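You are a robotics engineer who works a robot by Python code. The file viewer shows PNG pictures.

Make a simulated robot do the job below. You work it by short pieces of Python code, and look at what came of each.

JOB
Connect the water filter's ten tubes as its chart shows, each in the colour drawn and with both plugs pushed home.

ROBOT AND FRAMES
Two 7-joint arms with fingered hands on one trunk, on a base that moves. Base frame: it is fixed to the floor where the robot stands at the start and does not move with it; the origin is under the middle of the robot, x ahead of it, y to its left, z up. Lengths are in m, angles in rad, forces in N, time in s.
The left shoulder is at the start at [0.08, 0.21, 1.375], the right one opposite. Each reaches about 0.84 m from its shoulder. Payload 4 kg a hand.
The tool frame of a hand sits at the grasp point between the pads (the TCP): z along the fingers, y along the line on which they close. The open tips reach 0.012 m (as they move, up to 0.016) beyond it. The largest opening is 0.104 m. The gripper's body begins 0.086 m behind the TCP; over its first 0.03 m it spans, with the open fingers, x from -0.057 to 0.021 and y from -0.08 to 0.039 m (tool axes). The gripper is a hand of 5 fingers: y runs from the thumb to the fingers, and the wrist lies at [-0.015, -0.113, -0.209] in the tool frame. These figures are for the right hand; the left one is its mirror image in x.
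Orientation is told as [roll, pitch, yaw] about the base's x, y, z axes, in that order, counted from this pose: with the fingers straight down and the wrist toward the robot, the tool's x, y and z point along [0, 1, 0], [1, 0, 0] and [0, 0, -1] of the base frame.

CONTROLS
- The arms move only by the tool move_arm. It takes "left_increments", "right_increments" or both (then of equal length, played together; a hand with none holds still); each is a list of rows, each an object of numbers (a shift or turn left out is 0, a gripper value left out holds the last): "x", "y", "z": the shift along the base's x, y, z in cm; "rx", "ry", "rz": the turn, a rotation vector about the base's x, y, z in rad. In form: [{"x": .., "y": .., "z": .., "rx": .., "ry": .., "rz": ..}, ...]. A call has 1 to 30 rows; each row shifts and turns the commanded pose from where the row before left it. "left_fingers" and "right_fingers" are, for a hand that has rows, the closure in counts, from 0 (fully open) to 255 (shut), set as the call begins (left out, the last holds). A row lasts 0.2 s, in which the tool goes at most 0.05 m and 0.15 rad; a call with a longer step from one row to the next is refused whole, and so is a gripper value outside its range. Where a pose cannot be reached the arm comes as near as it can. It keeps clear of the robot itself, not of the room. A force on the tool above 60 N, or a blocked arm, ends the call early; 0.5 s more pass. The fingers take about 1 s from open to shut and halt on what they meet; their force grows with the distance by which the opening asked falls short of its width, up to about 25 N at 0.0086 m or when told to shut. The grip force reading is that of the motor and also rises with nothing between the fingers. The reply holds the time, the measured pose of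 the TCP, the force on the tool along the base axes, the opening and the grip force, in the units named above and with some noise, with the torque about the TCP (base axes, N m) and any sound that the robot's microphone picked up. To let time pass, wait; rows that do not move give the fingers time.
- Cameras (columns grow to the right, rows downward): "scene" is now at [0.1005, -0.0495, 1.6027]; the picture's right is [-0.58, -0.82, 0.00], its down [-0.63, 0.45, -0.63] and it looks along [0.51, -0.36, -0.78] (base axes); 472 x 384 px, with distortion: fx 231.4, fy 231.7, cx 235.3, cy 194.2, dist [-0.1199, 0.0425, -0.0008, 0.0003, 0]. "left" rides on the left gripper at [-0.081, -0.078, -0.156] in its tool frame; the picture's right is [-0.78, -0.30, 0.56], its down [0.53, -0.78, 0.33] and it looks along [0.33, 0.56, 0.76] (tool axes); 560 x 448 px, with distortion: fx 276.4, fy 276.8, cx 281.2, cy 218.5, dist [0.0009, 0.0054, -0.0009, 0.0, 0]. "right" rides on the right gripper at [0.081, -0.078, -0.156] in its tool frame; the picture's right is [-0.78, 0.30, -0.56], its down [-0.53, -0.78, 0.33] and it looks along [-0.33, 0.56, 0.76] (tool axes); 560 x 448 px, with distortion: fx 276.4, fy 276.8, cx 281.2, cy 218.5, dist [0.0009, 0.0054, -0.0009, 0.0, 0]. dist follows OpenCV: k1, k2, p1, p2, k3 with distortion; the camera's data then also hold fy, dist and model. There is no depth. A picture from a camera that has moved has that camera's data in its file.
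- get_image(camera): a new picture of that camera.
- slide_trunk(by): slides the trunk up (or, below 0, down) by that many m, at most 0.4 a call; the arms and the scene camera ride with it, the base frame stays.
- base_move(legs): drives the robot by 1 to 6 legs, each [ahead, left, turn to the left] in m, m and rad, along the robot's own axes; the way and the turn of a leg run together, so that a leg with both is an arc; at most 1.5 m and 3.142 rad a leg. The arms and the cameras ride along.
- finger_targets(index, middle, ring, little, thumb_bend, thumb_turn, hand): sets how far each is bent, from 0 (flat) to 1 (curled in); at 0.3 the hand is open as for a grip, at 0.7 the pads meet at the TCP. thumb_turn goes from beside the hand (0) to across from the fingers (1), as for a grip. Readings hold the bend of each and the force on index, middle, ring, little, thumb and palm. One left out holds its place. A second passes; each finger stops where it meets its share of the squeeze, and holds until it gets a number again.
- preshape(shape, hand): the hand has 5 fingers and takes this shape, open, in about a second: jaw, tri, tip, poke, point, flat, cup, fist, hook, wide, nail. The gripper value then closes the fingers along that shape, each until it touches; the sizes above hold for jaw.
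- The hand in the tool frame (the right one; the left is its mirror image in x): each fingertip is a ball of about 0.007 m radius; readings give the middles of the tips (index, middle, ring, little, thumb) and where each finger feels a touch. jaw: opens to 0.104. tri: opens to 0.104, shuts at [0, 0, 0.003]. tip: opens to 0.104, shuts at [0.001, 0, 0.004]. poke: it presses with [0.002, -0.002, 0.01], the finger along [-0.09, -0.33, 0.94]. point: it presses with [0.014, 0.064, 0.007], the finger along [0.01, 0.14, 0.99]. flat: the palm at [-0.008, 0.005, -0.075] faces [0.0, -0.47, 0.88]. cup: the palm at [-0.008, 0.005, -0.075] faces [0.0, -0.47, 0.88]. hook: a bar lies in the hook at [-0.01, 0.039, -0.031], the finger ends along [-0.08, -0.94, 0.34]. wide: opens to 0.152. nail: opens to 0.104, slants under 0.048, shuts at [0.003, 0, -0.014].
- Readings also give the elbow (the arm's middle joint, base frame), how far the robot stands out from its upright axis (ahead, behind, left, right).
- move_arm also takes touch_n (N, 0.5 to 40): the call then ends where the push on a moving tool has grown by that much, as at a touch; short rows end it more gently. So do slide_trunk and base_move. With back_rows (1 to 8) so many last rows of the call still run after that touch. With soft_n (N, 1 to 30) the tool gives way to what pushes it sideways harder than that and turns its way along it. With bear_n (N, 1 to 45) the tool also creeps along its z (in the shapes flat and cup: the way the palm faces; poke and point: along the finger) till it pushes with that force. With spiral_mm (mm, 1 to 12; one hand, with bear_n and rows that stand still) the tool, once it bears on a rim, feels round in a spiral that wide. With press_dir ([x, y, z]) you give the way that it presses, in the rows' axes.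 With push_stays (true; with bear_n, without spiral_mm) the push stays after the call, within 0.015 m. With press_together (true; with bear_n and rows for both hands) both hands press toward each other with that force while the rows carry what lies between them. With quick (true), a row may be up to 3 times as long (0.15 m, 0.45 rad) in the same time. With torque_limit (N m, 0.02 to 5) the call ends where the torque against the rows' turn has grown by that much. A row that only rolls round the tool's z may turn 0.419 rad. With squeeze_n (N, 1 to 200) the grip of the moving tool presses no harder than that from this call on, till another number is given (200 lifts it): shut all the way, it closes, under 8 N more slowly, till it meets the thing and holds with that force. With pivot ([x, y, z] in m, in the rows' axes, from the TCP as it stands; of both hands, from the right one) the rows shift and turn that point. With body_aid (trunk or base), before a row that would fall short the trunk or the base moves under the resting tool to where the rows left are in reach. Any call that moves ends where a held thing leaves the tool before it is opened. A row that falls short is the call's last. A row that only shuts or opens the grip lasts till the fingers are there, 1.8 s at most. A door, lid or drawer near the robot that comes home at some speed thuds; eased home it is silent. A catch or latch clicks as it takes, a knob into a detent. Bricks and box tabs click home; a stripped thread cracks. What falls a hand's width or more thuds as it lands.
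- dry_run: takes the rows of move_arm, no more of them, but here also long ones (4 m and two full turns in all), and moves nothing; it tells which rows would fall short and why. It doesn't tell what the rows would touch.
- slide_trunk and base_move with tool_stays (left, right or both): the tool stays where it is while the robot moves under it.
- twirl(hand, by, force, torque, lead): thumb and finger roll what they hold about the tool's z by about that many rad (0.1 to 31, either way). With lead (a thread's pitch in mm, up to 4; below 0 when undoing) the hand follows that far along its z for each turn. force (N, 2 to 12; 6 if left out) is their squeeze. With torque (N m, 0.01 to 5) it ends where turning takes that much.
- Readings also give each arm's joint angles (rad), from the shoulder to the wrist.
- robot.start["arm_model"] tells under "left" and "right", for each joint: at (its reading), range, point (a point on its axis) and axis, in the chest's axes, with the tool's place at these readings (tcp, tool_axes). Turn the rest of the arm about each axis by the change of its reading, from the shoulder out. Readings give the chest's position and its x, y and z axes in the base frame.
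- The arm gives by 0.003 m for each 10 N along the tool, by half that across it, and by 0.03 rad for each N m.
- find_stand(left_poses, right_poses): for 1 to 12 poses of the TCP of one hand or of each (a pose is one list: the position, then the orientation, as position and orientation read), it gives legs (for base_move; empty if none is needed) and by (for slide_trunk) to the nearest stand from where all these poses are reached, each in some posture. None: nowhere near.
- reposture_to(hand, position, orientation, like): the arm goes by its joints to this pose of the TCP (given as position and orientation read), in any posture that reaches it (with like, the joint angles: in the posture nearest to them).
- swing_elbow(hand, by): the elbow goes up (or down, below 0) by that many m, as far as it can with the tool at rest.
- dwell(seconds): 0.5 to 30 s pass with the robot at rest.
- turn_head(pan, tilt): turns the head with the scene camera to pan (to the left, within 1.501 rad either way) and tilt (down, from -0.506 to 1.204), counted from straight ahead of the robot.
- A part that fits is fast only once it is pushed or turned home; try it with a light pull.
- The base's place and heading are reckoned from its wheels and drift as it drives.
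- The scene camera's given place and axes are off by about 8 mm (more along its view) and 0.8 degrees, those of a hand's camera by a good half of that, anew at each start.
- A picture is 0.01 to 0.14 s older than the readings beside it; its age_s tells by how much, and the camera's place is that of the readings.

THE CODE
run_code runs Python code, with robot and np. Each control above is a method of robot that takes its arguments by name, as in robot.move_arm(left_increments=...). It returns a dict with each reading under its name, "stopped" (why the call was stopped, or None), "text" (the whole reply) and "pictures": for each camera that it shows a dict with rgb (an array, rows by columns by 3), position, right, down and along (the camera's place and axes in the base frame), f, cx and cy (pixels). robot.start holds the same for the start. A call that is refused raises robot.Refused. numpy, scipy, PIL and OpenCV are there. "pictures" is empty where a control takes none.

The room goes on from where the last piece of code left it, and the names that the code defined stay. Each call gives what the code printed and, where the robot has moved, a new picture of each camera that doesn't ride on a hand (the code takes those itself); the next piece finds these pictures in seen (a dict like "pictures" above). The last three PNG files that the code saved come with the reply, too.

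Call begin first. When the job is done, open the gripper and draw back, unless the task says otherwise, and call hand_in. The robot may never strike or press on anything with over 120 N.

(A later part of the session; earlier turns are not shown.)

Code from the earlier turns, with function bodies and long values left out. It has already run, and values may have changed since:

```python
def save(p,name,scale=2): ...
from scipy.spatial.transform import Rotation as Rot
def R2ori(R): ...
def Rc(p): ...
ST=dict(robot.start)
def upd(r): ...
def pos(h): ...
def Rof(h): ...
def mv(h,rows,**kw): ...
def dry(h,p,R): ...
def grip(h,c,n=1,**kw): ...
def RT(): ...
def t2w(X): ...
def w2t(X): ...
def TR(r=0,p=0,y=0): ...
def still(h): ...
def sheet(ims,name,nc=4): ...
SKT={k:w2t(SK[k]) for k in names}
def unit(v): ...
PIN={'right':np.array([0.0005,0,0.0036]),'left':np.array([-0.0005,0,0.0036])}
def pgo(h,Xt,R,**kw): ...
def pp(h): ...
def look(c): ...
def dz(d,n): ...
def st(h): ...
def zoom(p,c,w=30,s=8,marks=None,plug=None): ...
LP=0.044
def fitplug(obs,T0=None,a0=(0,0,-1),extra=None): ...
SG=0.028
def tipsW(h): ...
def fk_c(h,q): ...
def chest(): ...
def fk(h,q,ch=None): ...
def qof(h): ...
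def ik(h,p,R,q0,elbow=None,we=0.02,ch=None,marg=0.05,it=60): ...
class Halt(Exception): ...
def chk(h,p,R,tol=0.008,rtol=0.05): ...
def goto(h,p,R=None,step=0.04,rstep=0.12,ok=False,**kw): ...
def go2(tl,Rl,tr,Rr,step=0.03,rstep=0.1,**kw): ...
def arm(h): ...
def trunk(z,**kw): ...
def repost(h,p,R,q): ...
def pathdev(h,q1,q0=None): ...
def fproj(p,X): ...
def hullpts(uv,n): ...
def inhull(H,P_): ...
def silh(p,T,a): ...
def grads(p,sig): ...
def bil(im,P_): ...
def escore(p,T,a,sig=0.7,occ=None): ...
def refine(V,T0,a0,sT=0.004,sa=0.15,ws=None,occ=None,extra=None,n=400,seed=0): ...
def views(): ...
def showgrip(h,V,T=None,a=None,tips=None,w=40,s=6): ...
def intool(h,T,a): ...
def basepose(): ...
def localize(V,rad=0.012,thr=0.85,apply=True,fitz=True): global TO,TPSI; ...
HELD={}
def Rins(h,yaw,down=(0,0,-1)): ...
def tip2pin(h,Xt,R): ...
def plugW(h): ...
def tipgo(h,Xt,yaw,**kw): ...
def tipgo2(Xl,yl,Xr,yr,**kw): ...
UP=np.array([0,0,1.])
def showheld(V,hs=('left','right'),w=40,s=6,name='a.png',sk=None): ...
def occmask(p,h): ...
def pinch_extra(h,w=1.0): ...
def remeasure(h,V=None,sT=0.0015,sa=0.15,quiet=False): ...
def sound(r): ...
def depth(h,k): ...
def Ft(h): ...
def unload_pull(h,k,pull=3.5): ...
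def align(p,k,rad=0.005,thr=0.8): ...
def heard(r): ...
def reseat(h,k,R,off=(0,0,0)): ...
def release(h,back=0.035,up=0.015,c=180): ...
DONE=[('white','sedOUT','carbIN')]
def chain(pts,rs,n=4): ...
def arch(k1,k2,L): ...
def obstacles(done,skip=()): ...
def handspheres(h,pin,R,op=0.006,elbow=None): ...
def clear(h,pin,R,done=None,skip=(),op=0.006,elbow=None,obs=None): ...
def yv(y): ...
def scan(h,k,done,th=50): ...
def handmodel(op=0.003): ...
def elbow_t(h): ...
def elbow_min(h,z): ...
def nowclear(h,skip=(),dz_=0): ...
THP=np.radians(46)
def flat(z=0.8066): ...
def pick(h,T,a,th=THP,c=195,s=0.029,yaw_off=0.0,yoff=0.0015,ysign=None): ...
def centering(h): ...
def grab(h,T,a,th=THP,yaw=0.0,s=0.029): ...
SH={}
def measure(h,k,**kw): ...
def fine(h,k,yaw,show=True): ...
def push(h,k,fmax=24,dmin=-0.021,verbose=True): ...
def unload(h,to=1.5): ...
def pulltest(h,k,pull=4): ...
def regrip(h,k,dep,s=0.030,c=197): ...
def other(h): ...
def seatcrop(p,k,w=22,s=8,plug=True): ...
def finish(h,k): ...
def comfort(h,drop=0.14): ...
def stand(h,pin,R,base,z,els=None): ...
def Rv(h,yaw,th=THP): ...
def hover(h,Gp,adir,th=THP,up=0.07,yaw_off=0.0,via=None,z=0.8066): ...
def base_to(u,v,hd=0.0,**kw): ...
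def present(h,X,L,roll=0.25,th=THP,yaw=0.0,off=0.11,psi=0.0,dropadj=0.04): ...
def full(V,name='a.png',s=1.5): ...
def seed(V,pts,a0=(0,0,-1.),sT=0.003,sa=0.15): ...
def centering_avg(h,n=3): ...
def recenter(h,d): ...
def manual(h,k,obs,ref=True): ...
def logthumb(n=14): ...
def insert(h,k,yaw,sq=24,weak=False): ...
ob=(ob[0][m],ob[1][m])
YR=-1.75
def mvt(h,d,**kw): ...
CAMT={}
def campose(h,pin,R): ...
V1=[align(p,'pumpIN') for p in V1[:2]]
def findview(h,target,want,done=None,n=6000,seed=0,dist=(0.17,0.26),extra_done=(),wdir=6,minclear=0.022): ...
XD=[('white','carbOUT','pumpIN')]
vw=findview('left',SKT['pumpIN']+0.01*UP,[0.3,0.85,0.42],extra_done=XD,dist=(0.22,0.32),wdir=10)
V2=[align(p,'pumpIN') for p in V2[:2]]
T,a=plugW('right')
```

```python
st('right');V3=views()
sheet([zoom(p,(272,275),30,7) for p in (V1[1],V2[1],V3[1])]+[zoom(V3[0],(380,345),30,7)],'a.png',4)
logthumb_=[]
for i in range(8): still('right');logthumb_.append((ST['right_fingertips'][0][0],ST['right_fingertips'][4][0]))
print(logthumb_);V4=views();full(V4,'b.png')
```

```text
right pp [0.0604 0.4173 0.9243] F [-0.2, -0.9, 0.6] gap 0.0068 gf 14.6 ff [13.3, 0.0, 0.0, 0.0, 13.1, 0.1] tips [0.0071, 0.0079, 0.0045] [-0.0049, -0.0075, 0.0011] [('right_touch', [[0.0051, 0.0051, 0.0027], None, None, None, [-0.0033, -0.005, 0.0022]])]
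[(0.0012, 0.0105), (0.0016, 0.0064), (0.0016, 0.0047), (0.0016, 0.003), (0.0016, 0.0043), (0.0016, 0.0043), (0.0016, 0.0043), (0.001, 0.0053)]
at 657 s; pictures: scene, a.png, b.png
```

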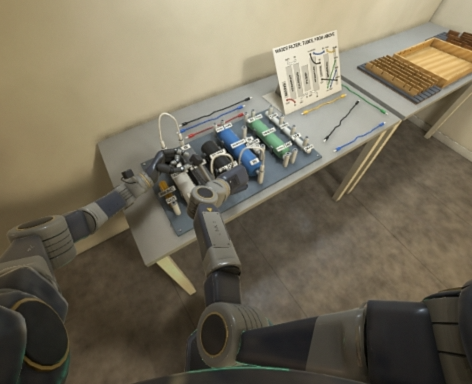

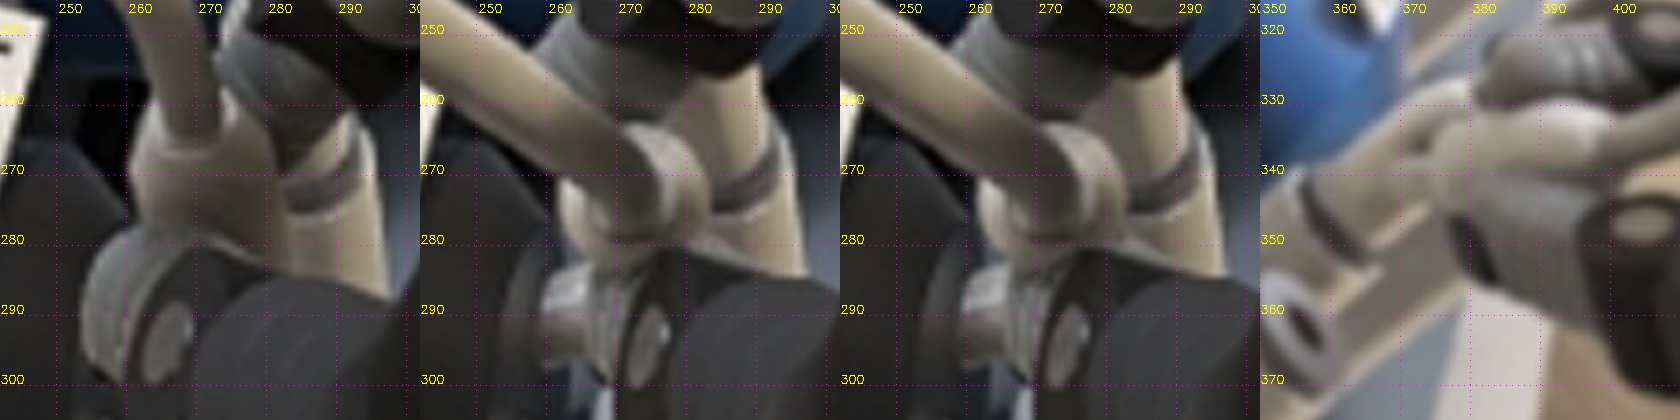

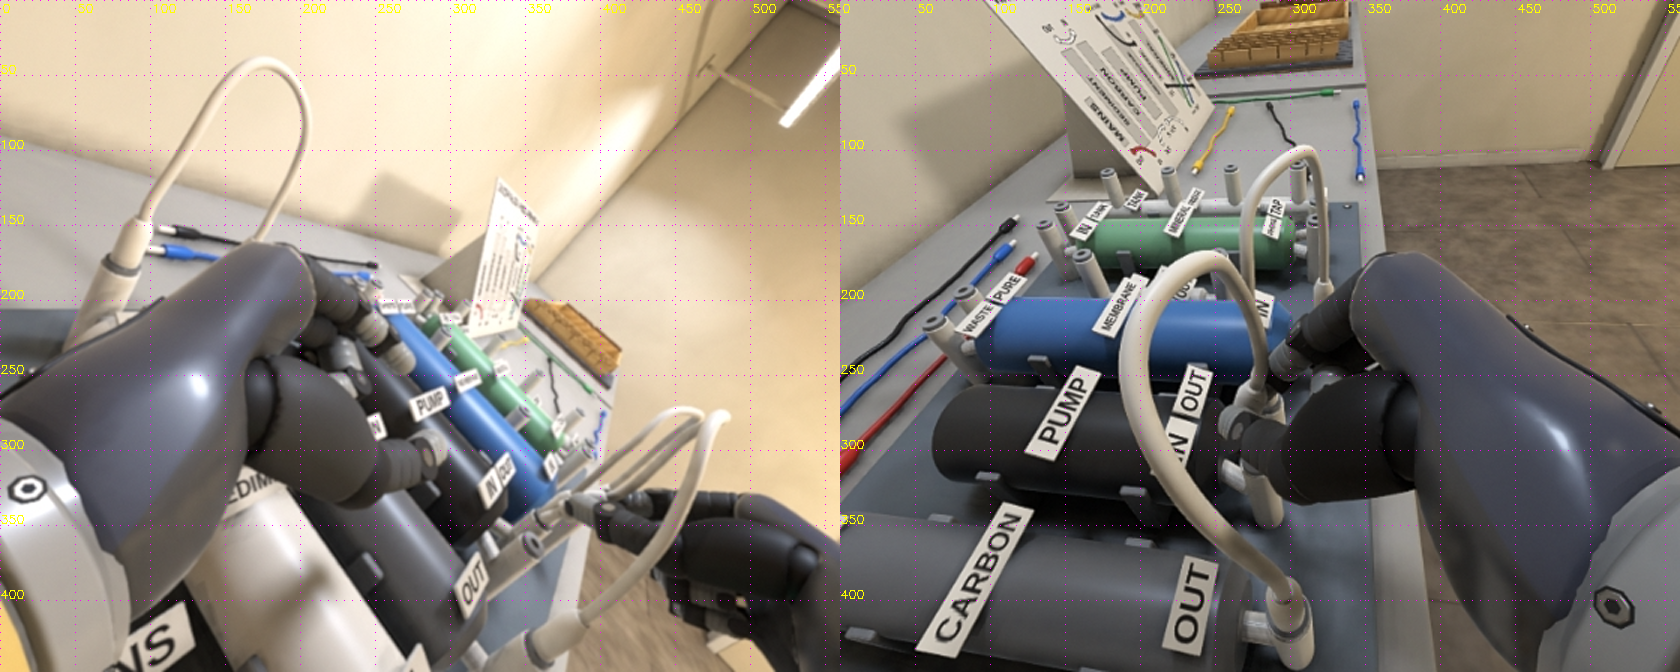

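```python
grip('right',255,1,squeeze_n=7)
def logt(h,n=12):
    o=[]
    for i in range(n):
        still(h); tt=ST[h+'_touch']; o.append([ST[h+'_fingertips'][0][0]*1000,ST[h+'_fingertips'][4][0]*1000,ST[h+'_finger forces'][0]])
    print(np.round(np.array(o).T,1))
logt('right',16);st('right')
V2=views();VA=[align(p,'pumpIN') for p in V2[:2]]
T,a=plugW('right');sheet([zoom(p,fproj(p,(T-a*0.015)[None])[0],32,10,marks=[T,t2w(SKT['pumpIN'])]) for p in VA],'a.png',2)
```

```text
[[1.4 1.4 1.4 1.4 1.4 1.4 1.4 1.4 1.4 1.4 1.4 1.4 1.4 1.4 1.4 1.4]
 [4.9 4.9 4.9 4.9 5.6 5.6 5.6 5.6 5.6 5.6 5.6 5.6 5.6 5.6 5.7 5.7]
 [6.2 6.2 6.2 6.  6.  6.  6.1 6.2 6.1 6.  6.2 6.  6.1 6.2 6.2 6.3]]
right pp [0.0603 0.4173 0.9242] F [1.2, 0.7, -0.3] gap 0.0053 gf 7.0 ff [6.3, 0.1, 0.1, 0.0, 6.2, 0.0] tips [0.0014, 0.0098, 0.0054] [0.0057, -0.0091, 0.0027] [('right_touch', [[0.0017, 0.0085, 0.0036], None, None, None, [0.0046, -0.0042, 0.0029]])]
 align left ['pumpIN'] [-0.1  0.2 -0.3]
 align right ['limOUT'] [-0.3  0.3 -0.6]
at 667 s; pictures: scene, a.png
```

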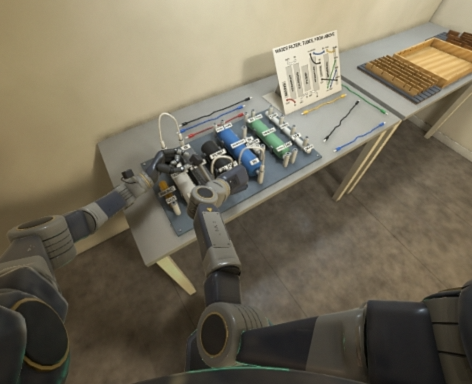

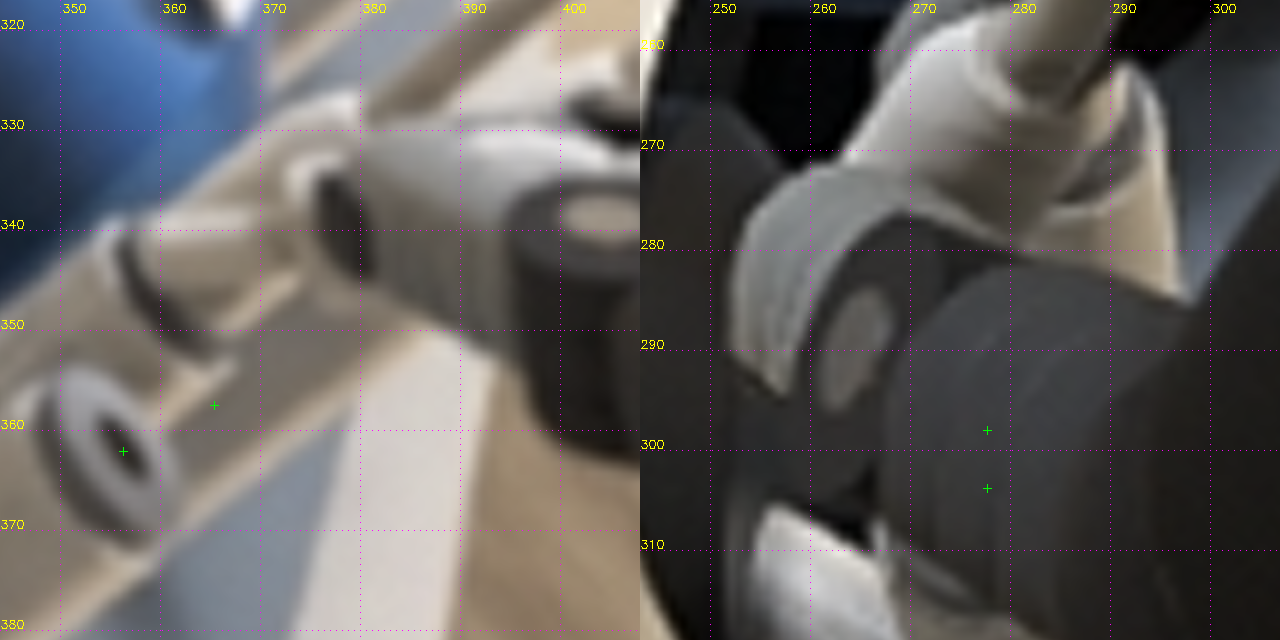

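```python
SH['right']=(VA[1]['position']-V2[1]['position'])@RT()
manual('right','pumpIN',[(0,0,(359.5,341)),(0,LP,(402,333)),(1,LP,(284,261))]);full(V2,'b.png')
```

```text
res [-0.79  0.2   1.73  3.04 -2.56 -0.92 -0.   -1.05  0.6  -0.63]
refine [0.075  0.4124 0.899 ] [ 0.472 -0.053 -0.88 ] [np.float64(0.34), np.float64(0.47)]
right tip [-0.0063 -0.0016  0.0324] axis [-0.2699 -0.1637  0.9489] theta 15.9 s_grip 0.0299 off [ 0.0018 -0.003   0.    ]
offset [12.1 -3.3 16.3] [ 0.472 -0.053 -0.88 ]
at 667 s; pictures: a.png, b.png
```

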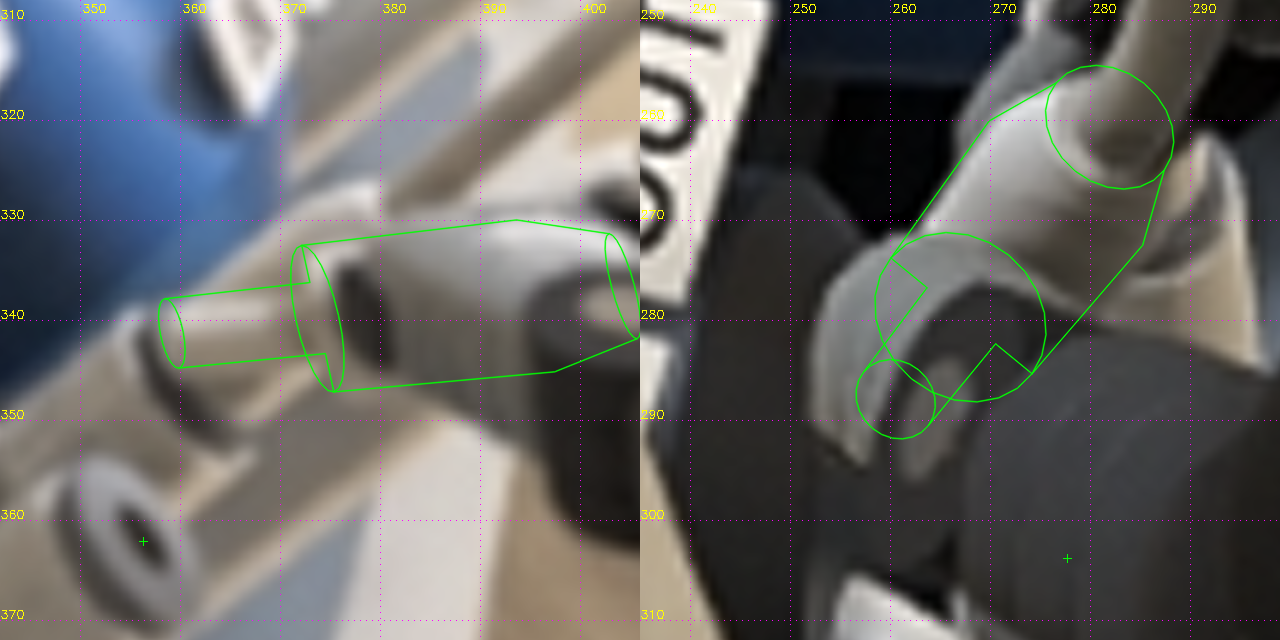

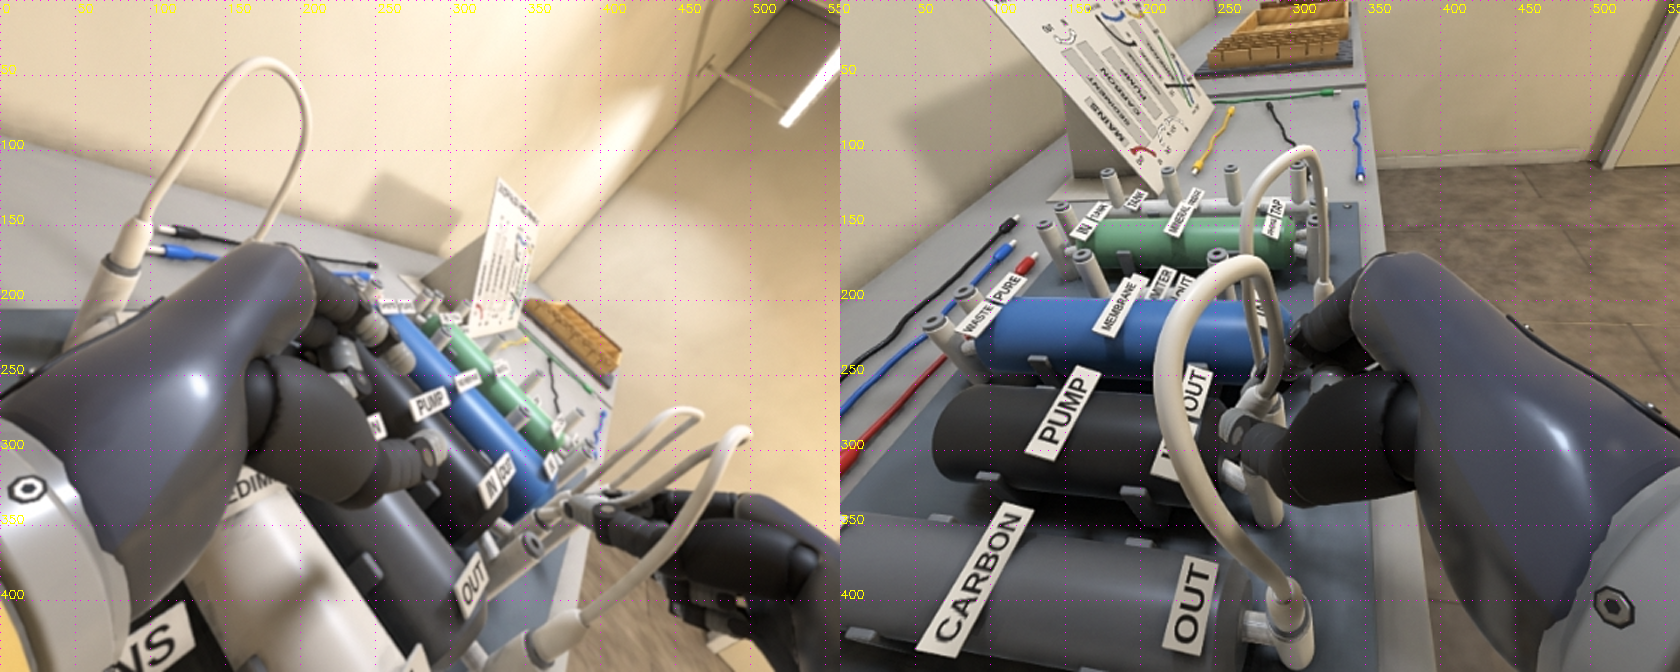

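```python
for y in(-0.8,-1.0,-1.2,-1.4,-1.6,-1.8,-2.0):
    R=Rins('right',y); print(y,clear('right',tip2pin('right',SKT['pumpIN']-0.010*UP,R),R,obs=ob,op=0.0))
R=Rins('right',-1.8);print(dry('right',t2w(SKT['pumpIN']+0.02*UP)-R@HELD['right'][0],R)[:300]);print(basepose())
```

```text
-0.8 (0.0, 'curl', 'arch pumpOUT')
-1.0 (0.003, 'curl', 'arch pumpOUT')
-1.2 (0.004, 'index', 'arch pumpOUT')
-1.4 (-0.004, 'thumb', 'arch carbOUT')
-1.6 (-0.016, 'thumb', 'arch carbOUT')
-1.8 (-0.021, 'thumb', 'arch carbOUT')
-2.0 (-0.024, 'palm', 'arch carbOUT')
right hand would fall short: row 1, 2 (row 1: joint 1 at its end (1 is at the shoulder); short by 0.003 m and 0.14 rad; another posture of the arm reaches the last pose; with body_aid the robot looks for a place from which the rows are in reach)
right fingertips at the last pose, as now bent (base f
(np.float64(-0.45781130706796314), np.float64(0.7171945023911687), np.float64(-0.5488482108992039))
at 670 s; pictures: scene
```

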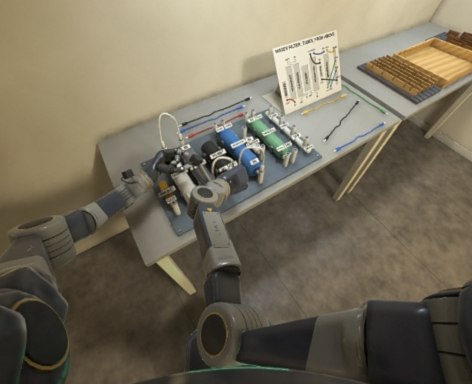

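```python
YR=-1.15
R=Rins('right',YR);t=dry('right',t2w(SKT['pumpIN']+0.02*UP)-R@HELD['right'][0],R);print(t[:200])
if not t.startswith('every'):
    pgo('left',pp('left')+[0,0,0.01],Rof('left'));mv('right',dz(0.005,2))
    base_to(-0.385,0.69,-0.549,tool_stays='both');arm('right');arm('left');st('right')
    t=dry('right',t2w(SKT['pumpIN']+0.02*UP)-R@HELD['right'][0],R);print(t[:200])
```

```text
right hand would fall short: row 3 (row 3: joint 1 at its end (1 is at the shoulder); short by 0.002 m and 0.105 rad; another posture of the arm reaches the last pose; with body_aid the robot looks fo
base [-0.386  0.686 -0.553]
right q [ 1.449 -0.78  -1.534  1.307 -1.885 -0.794  2.285] sh [-0.4265  0.4703  1.3215] el [-0.3564  0.6703  1.1083] wr [-0.0747  0.5776  1.0587]
left q [ 1.03   0.876 -2.018  0.981  0.412  0.801  1.822] sh [-0.2058  0.8276  1.3205] el [-0.0045  0.9514  1.1346] wr [0.1415 0.7622 0.9521]
right pp [0.0596 0.4154 0.9357] F [-0.1, -0.1, -0.3] gap 0.0053 gf 7.1 ff [6.3, 0.0, 0.0, 0.0, 6.3, 0.0] tips [0.0014, 0.0098, 0.0054] [0.0057, -0.0091, 0.0027] [('right_touch', [[0.001, 0.0093, 0.0037], None, None, None, [0.0039, -0.0044, 0.003]])]
every row is in reach
right fingertips at the last pose, as now bent (base frame): [[0.596, 0.03, 0.932], [0.566, 0.046, 0.988], [0.548, 0.047, 0.99], [0.535, 0.046, 0.991], [0.596, 0.049, 0.933]]
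at 677 s; pictures: scene
```

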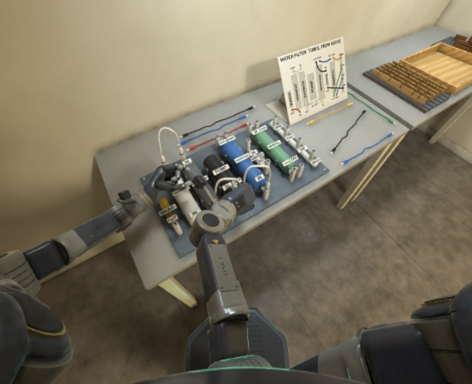

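```python
tipgo('right',SKT['pumpIN']+0.02*UP,YR,step=0.01,rstep=0.06);arm('right');still('right')
localize(views(),0.008,0.8)
V=measure('right','pumpIN',sa=0.15);st('right');full(V,'b.png')
```

```text
right q [ 1.562 -0.888 -1.51   1.461 -1.325 -0.677  0.955] sh [-0.4257  0.4702  1.3236] el [-0.3221  0.6799  1.1348] wr [-0.0664  0.5233  1.1124]
STOPPED stopped in row 1 (right hand): the held thing left the tool; the commanded pose is now the measured one
loc n 12 d [-0.     -0.0009  0.001  -0.0008] med 0.16 max 1.44 TOz -0.0
 align left ['pumpIN'] [-0.3  0.8 -1.2]
 align right ['pumpIN', 'limOUT'] [-0.1 -0.2 -0. ]
refine [0.0591 0.4148 0.9   ] [-0.0775 -0.0357 -0.9964] [np.float64(0.31), np.float64(0.36)]
right tip [-0.0096 -0.0025  0.0319] axis [-0.3526 -0.1638  0.9213] theta 20.9 s_grip 0.0297 off [-0.0013 -0.0027 -0.001 ]
offset [-3.8 -1.  17.3]
right pp [0.0598 0.4179 0.93  ] F [-0.2, 0.3, -0.2] gap 0.0 gf 7.2 ff [0.0, 0.0, 0.0, 0.0, 0.0, 0.0] tips [0.0013, 0.0039, 0.0036] [-0.0022, -0.0045, 0.0035] [('right_touch', [[0.001, 0.0093, 0.0037], None, None, None, [0.0039, -0.0044, 0.003]])]
at 682 s; pictures: scene, a.png, b.png
```

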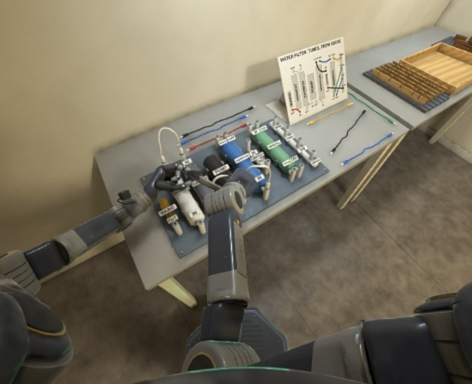

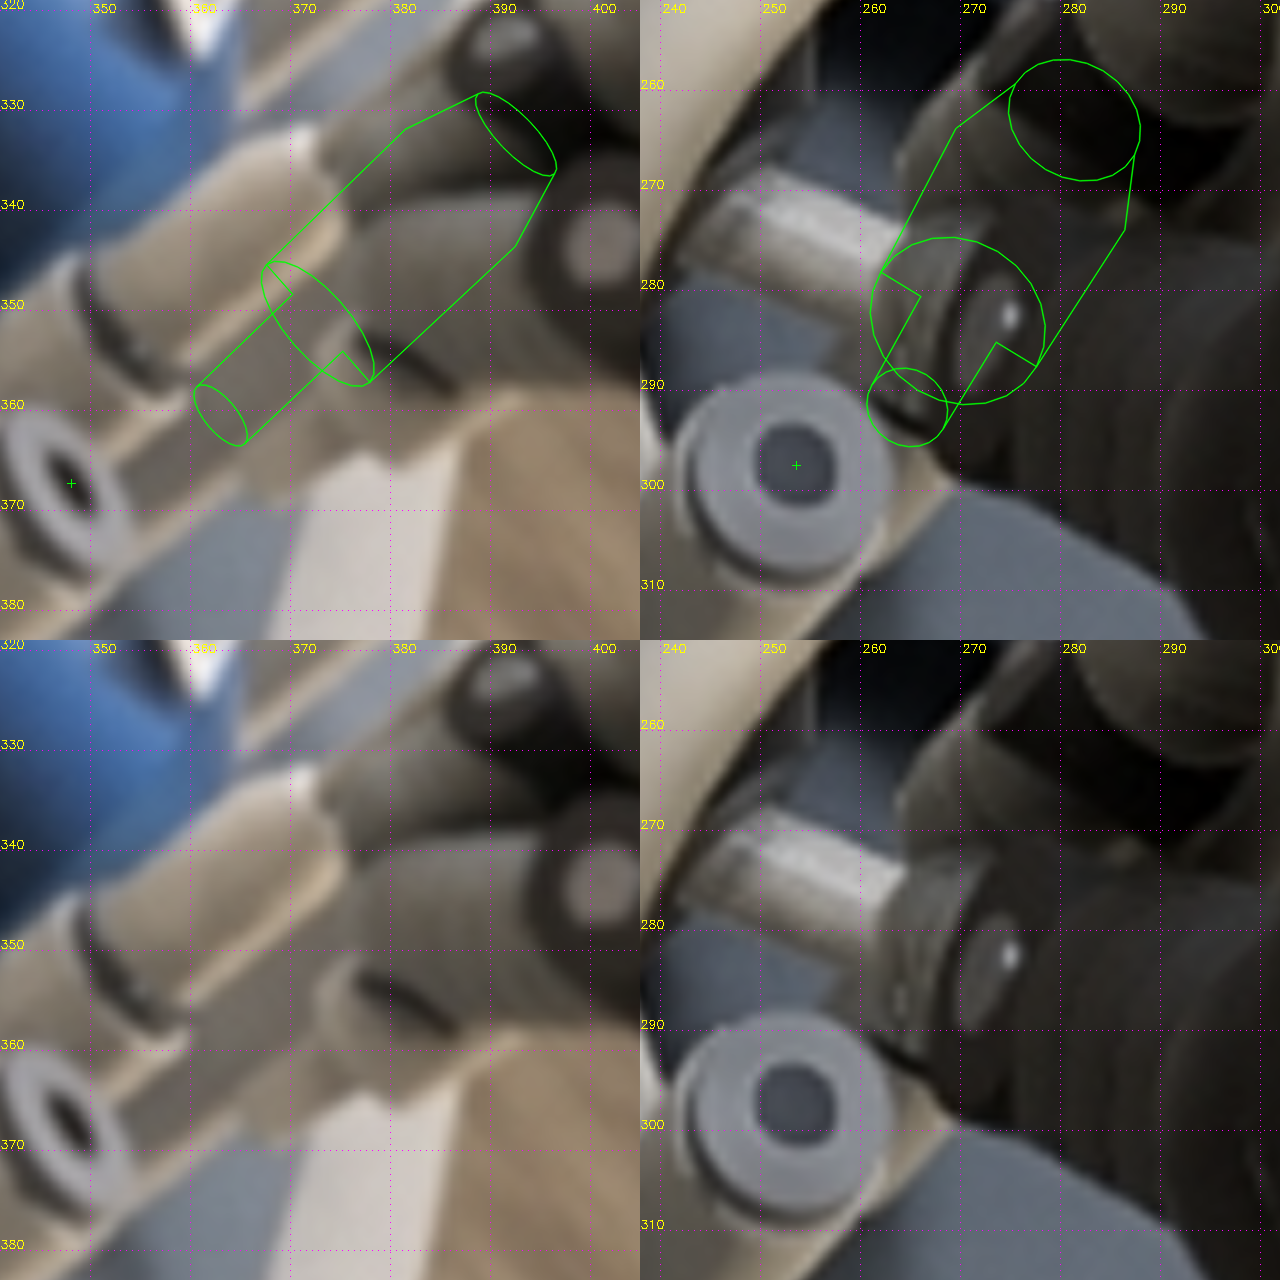

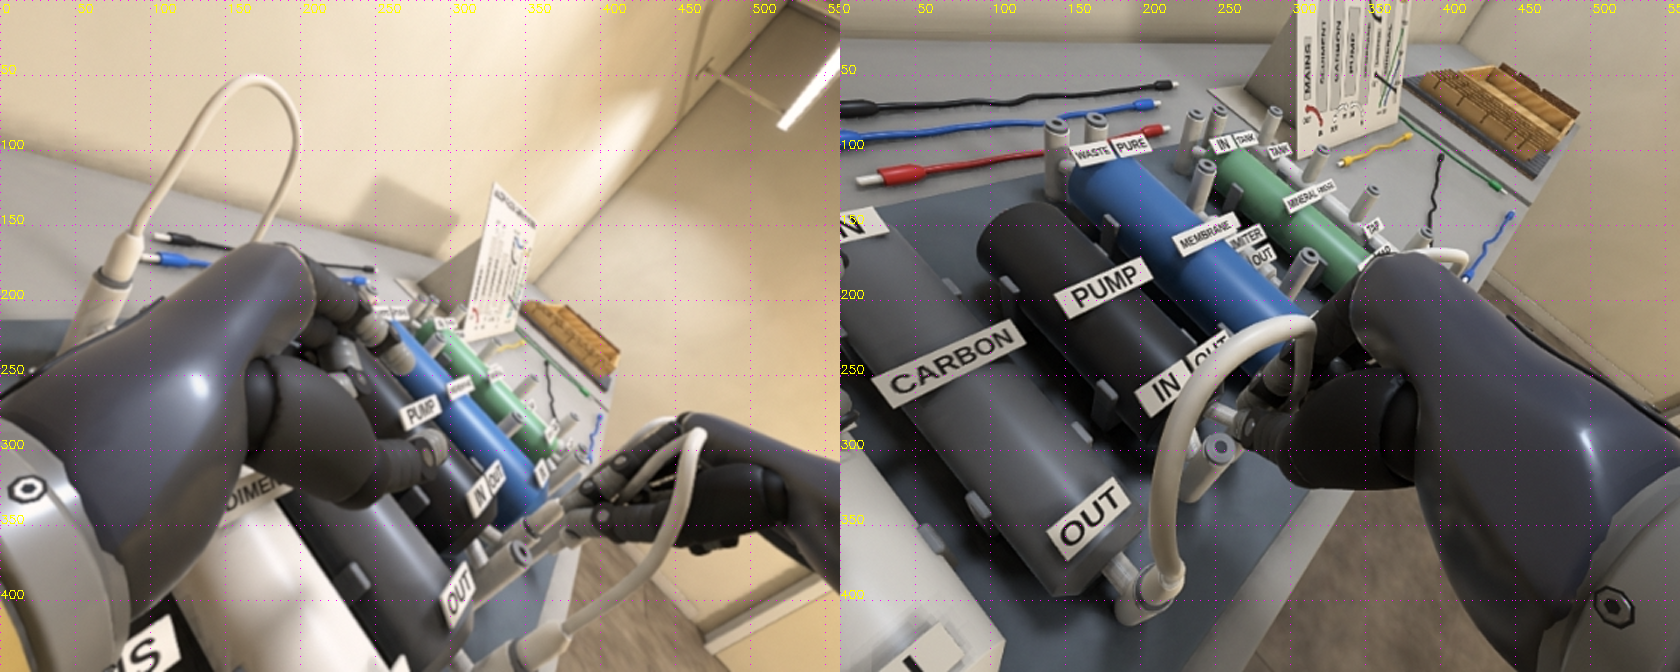

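```python
import inspect
V=views(); full(V)
```

```text
at 685 s; pictures: a.png
```

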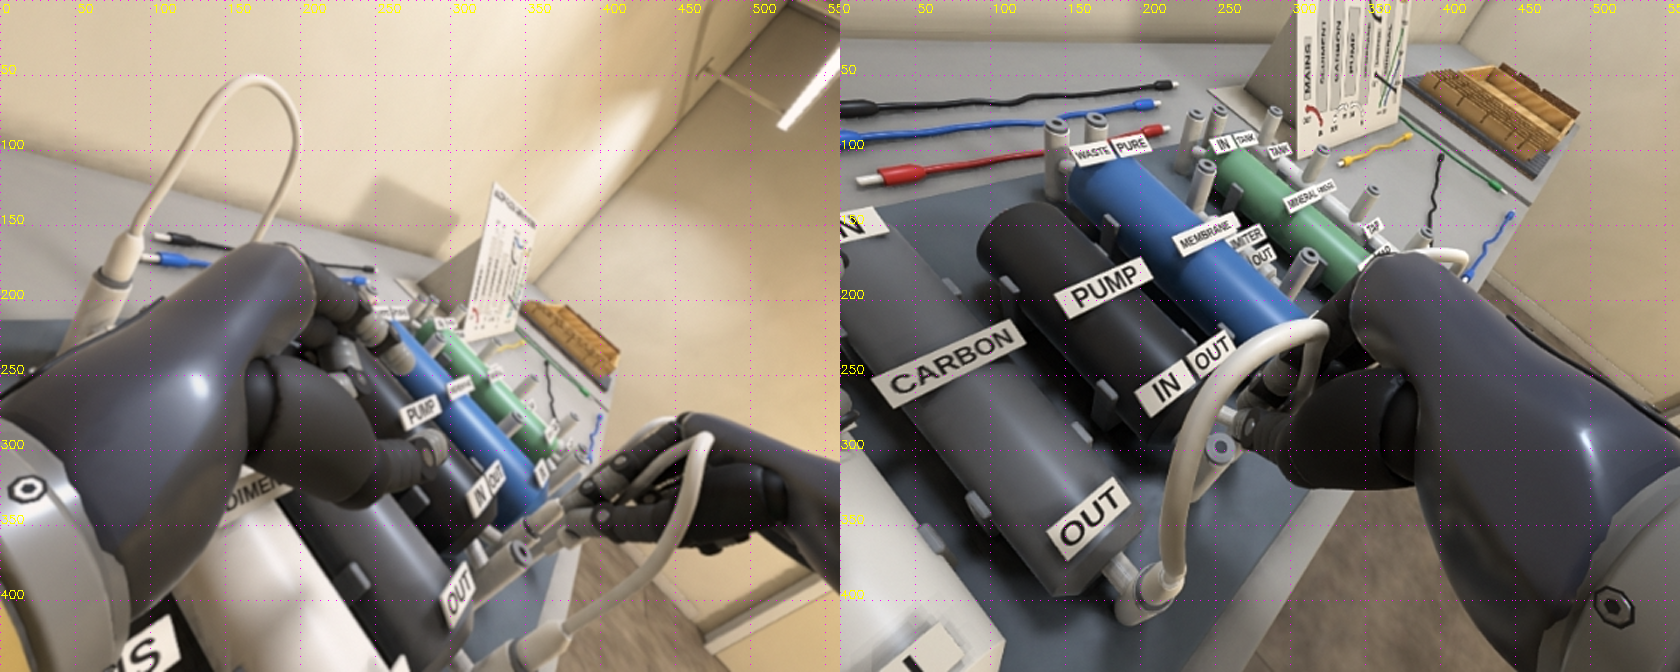

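```python
st('right'); arm('right'); arm('left')
sheet([zoom(V[0],(390,350),70,6),zoom(V[1],(270,270),70,6)],'a.png',2)
save(V[2],'b.png',2)
```

```text
right pp [0.0598 0.4179 0.93  ] F [-0.2, 0.3, -0.2] gap 0.0 gf 7.2 ff [0.0, 0.0, 0.0, 0.0, 0.0, 0.0] tips [0.0013, 0.0039, 0.0036] [-0.0022, -0.0045, 0.0035] [('right_touch', [[0.001, 0.0093, 0.0037], None, None, None, [0.0039, -0.0044, 0.003]])]
right q [ 1.562 -0.888 -1.51   1.461 -1.325 -0.677  0.955] sh [-0.426   0.4704  1.3227] el [-0.3226  0.6803  1.1338] wr [-0.0667  0.5239  1.1114]
left q [ 1.028  0.876 -2.018  0.977  0.412  0.805  1.822] sh [-0.2056  0.8279  1.3216] el [-0.0043  0.9515  1.1357] wr [0.142  0.7631 0.9526]
at 685 s; pictures: a.png, b.png
```

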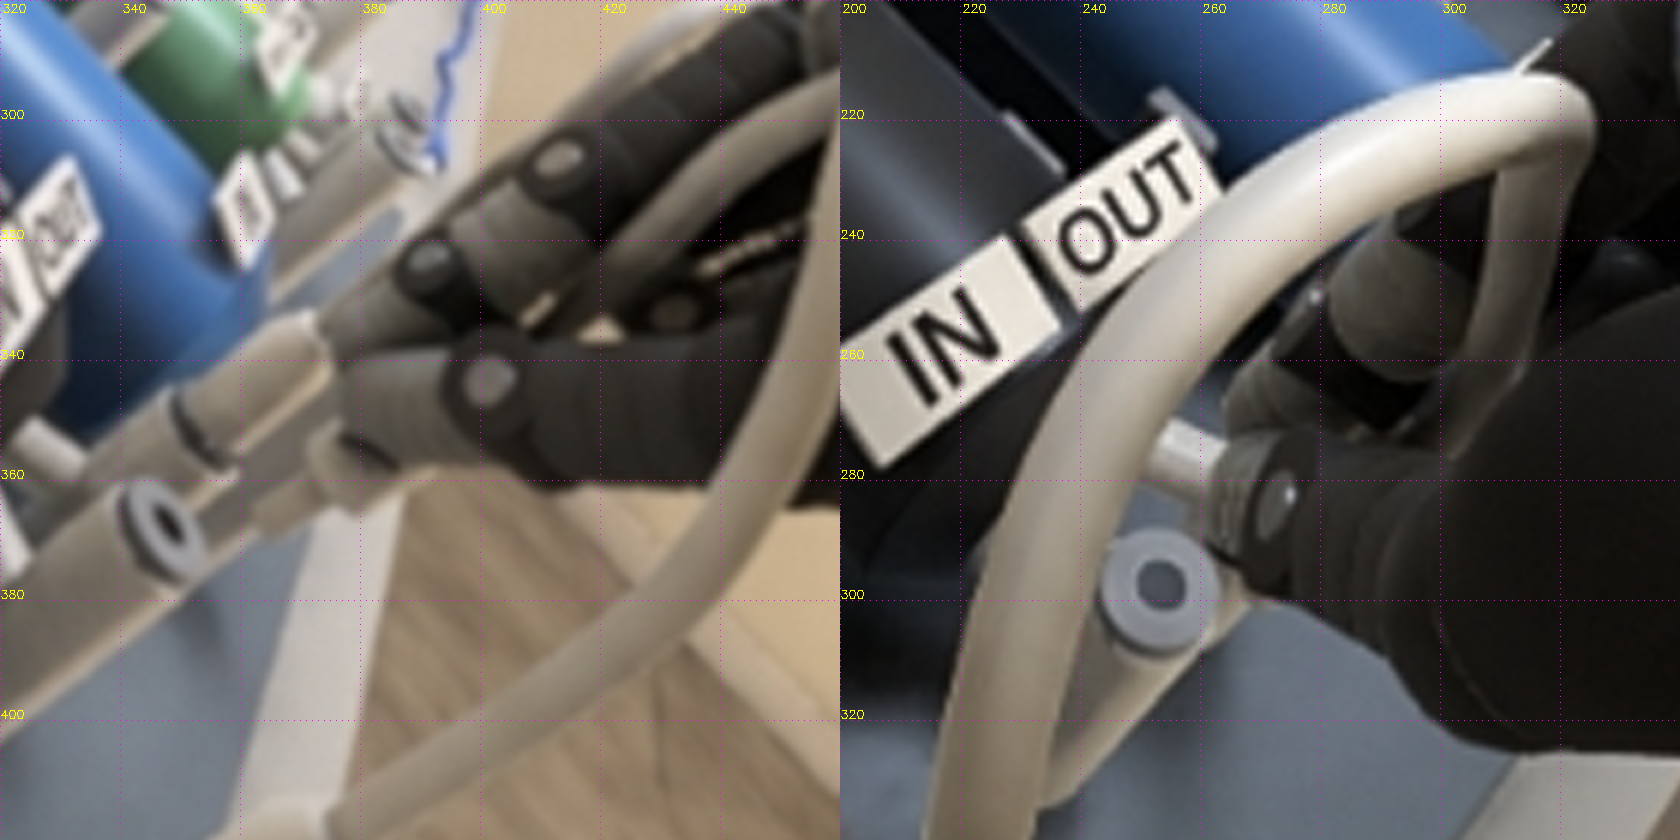

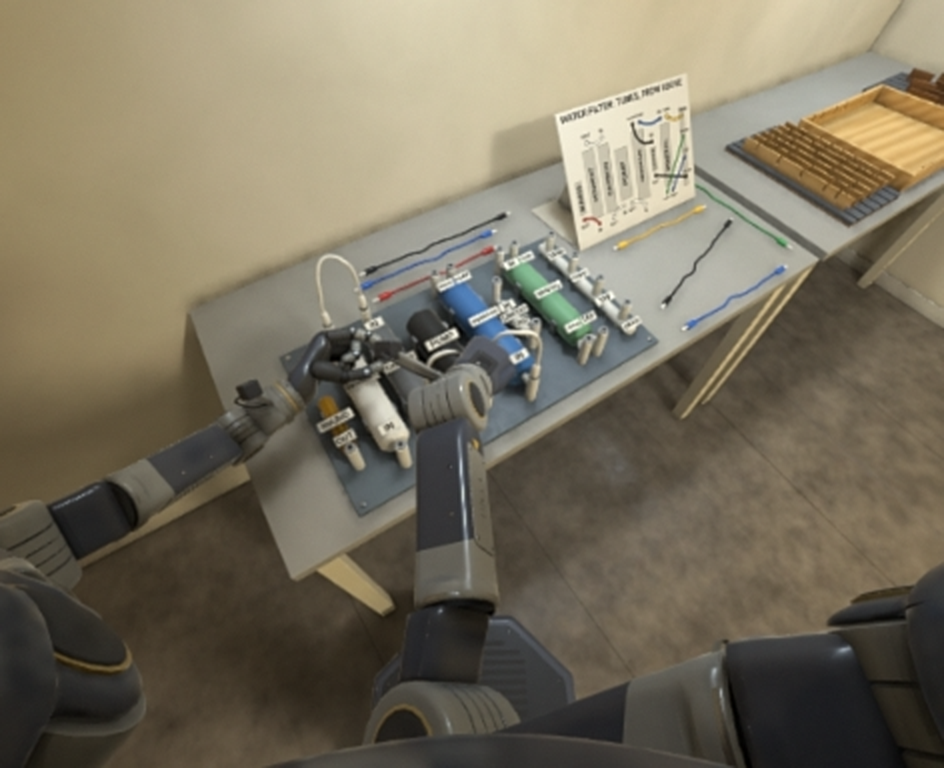

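```python
print(PIN, THP, SG)
VA=[align(p,'pumpIN') for p in V[:2]]
T,a=fitplug([(VA[0],0,(362,366)),(VA[0],0.015,(374,358.5)),(VA[1],0.046,(308,260))],T0=t2w([0.045,0.41,0.89]),a0=np.array([0,0,-1.]))
print(w2t(T),a@RT()); print('tool',intool('right',T,a), 'grip pt tool',(T-a*0.029-pos('right'))@Rof('right'))
print(ST['right_fingertips']); print(RT().T@Rof('right'))
sheet([zoom(VA[0],(385,350),45,9,plug=(T,a)),zoom(VA[1],(290,270),45,9,plug=(T,a))],'a.png',2)
```

```text
{'right': array([0.0005, 0.    , 0.0036]), 'left': array([-0.0005,  0.    ,  0.0036])} 0.8028514559173916 0.028
 align left ['pumpIN'] [-0.3  0.8 -1.2]
 align right ['pumpIN', 'limOUT'] [-0.1 -0.3 -0. ]
res [ 0.51  0.86 -0.65 -1.37  0.13  0.41  0.  ]
[0.0526 0.4058 0.89  ] [ 0.0308  0.3436 -0.9386]
right tip [-0.0218  0.0014  0.0397] axis [-0.0791 -0.4518  0.8886] theta 5.1 s_grip 0.033 off [ 0.0187 -0.0166 -0.0068]
tool (array([-0.0218,  0.0014,  0.0397]), array([-0.0791, -0.4518,  0.8886])) grip pt tool [-0.0195  0.0145  0.0139]
[[0.0013, 0.0039, 0.0036], [-0.0075, -0.0029, -0.0508], [-0.0253, -0.0072, -0.0591], [-0.0358, -0.0087, -0.0649], [-0.0022, -0.0045, 0.0035]]
[[ 0.8585  0.4037  0.3163]
 [ 0.435  -0.8998 -0.0322]
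 [ 0.2716  0.1652 -0.9481]]
at 685 s; pictures: a.png
```

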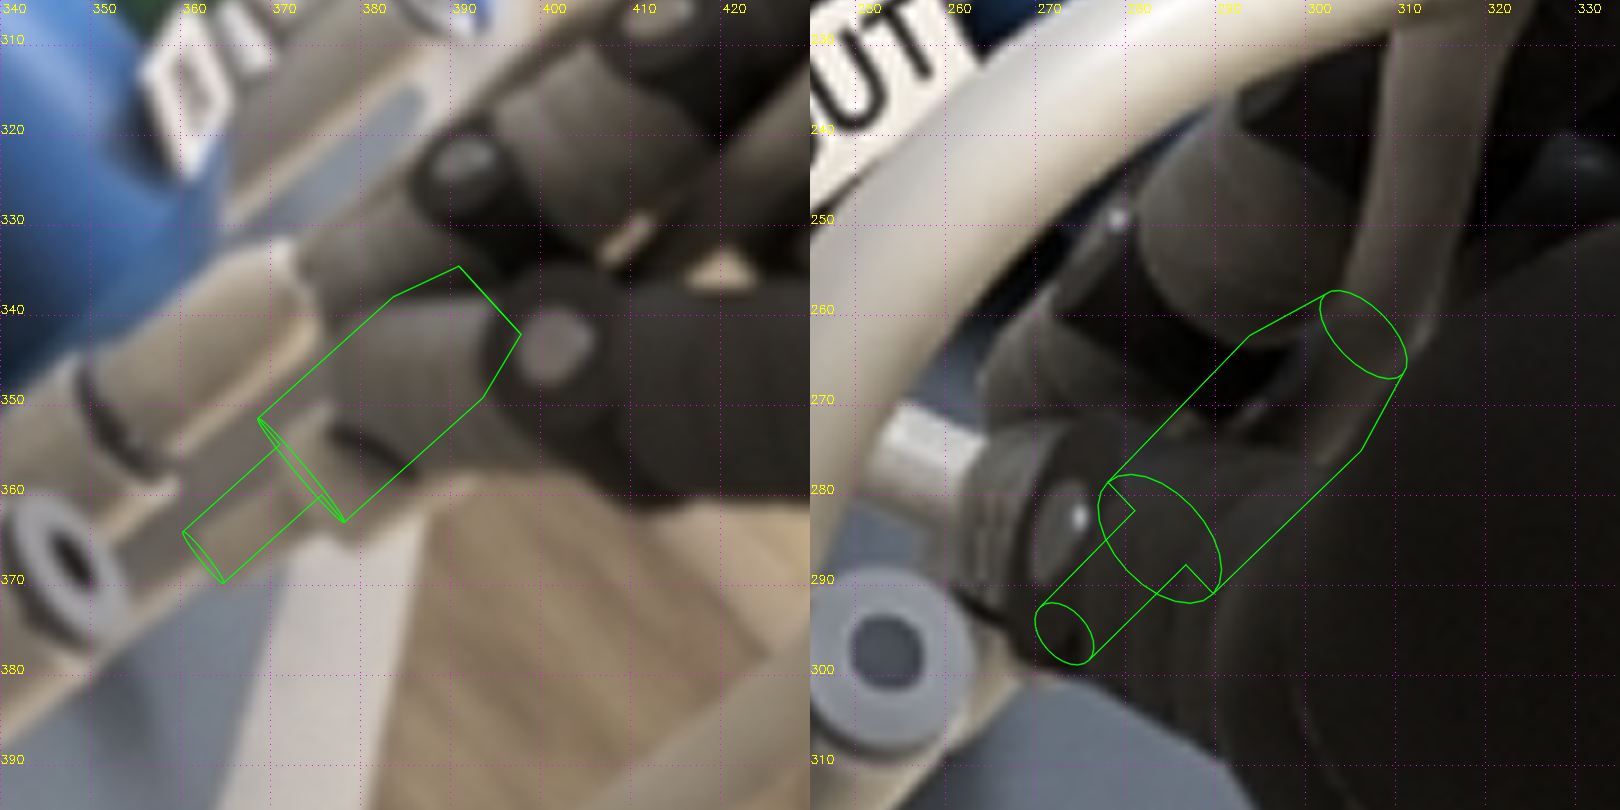

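```python
pgo('right',pp('right')+[-0.055,0.0,0.005],Rof('right'),step=0.008); upd(robot.dwell(seconds=0.8)); st('right'); arm('right')
V=views(); full(V)
```

```text
right pp [0.0051 0.4192 0.9353] F [-0.4, 0.2, -0.7] gap 0.0 gf 7.0 ff [0.1, 0.0, 0.0, 0.0, 0.0, 0.0] tips [0.0013, 0.0039, 0.0036] [-0.0022, -0.0045, 0.0035] [('right_touch', [[0.001, 0.0093, 0.0037], None, None, None, [0.0039, -0.0044, 0.003]])]
right q [ 1.351 -0.846 -1.368  1.674 -1.194 -0.691  0.864] sh [-0.425   0.4706  1.3206] el [-0.3695  0.6914  1.1242] wr [-0.1205  0.5233  1.1133]
at 690 s; pictures: scene, a.png
```

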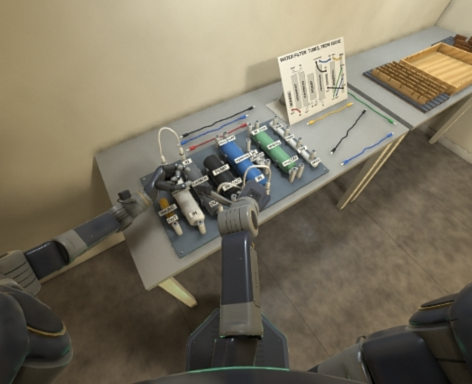

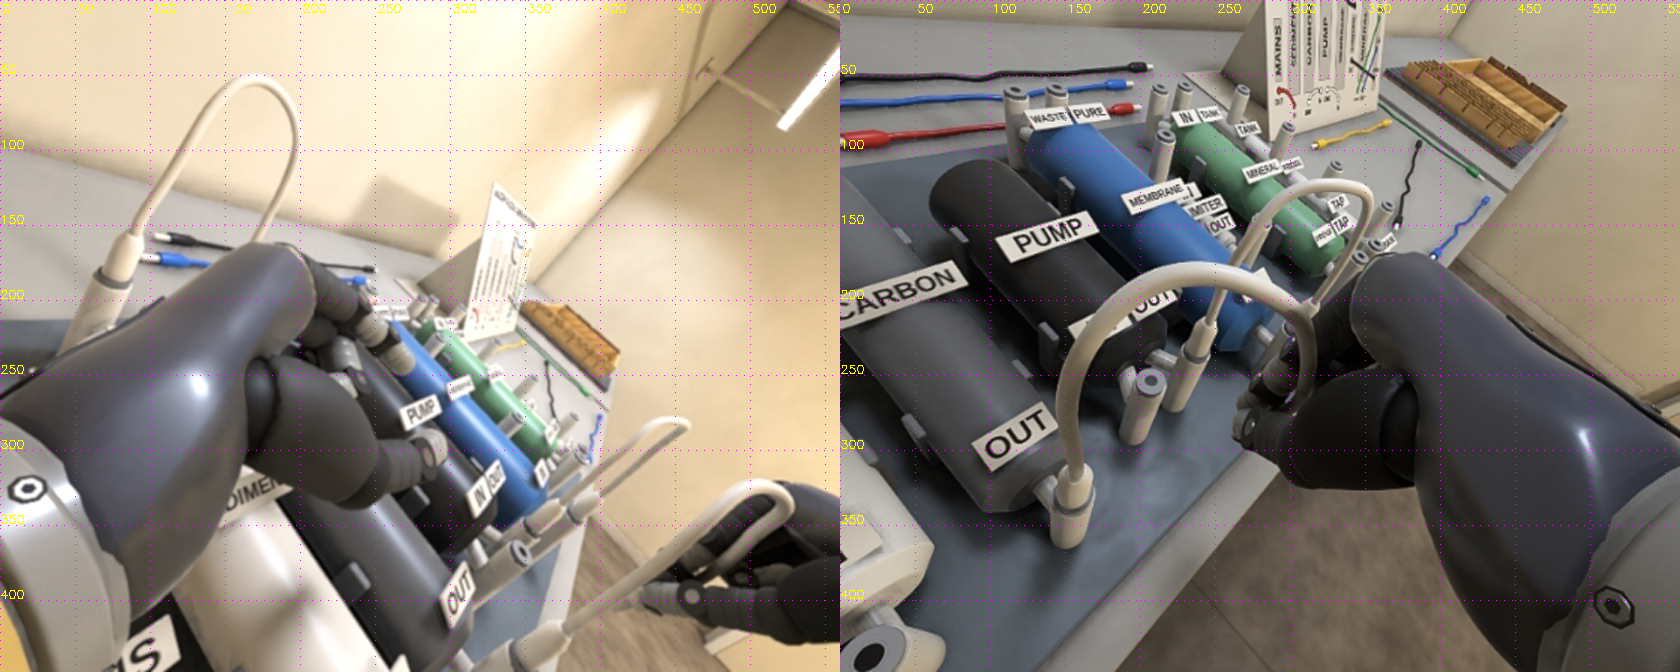

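```python
ims=showgrip('right',V[:2],w=50,s=7)
grip('right',205,1,squeeze_n=4); upd(robot.dwell(seconds=1.0)); st('right')
V=views(); ims+=showgrip('right',V[:2],w=50,s=7); sheet(ims,'a.png',2); full(V,'b.png')
```

```text
right pp [0.005  0.4191 0.9353] F [0.4, -0.3, 0.0] gap 0.0195 gf 0.0 ff [0.0, 0.0, 0.1, 0.0, 0.0, 0.0] tips [-0.0004, 0.0178, 0.0042] [0.0004, -0.0183, 0.0033] [('right_touch', [[0.001, 0.0093, 0.0037], None, None, None, [0.0039, -0.0044, 0.003]])]
at 694 s; pictures: scene, a.png, b.png
```

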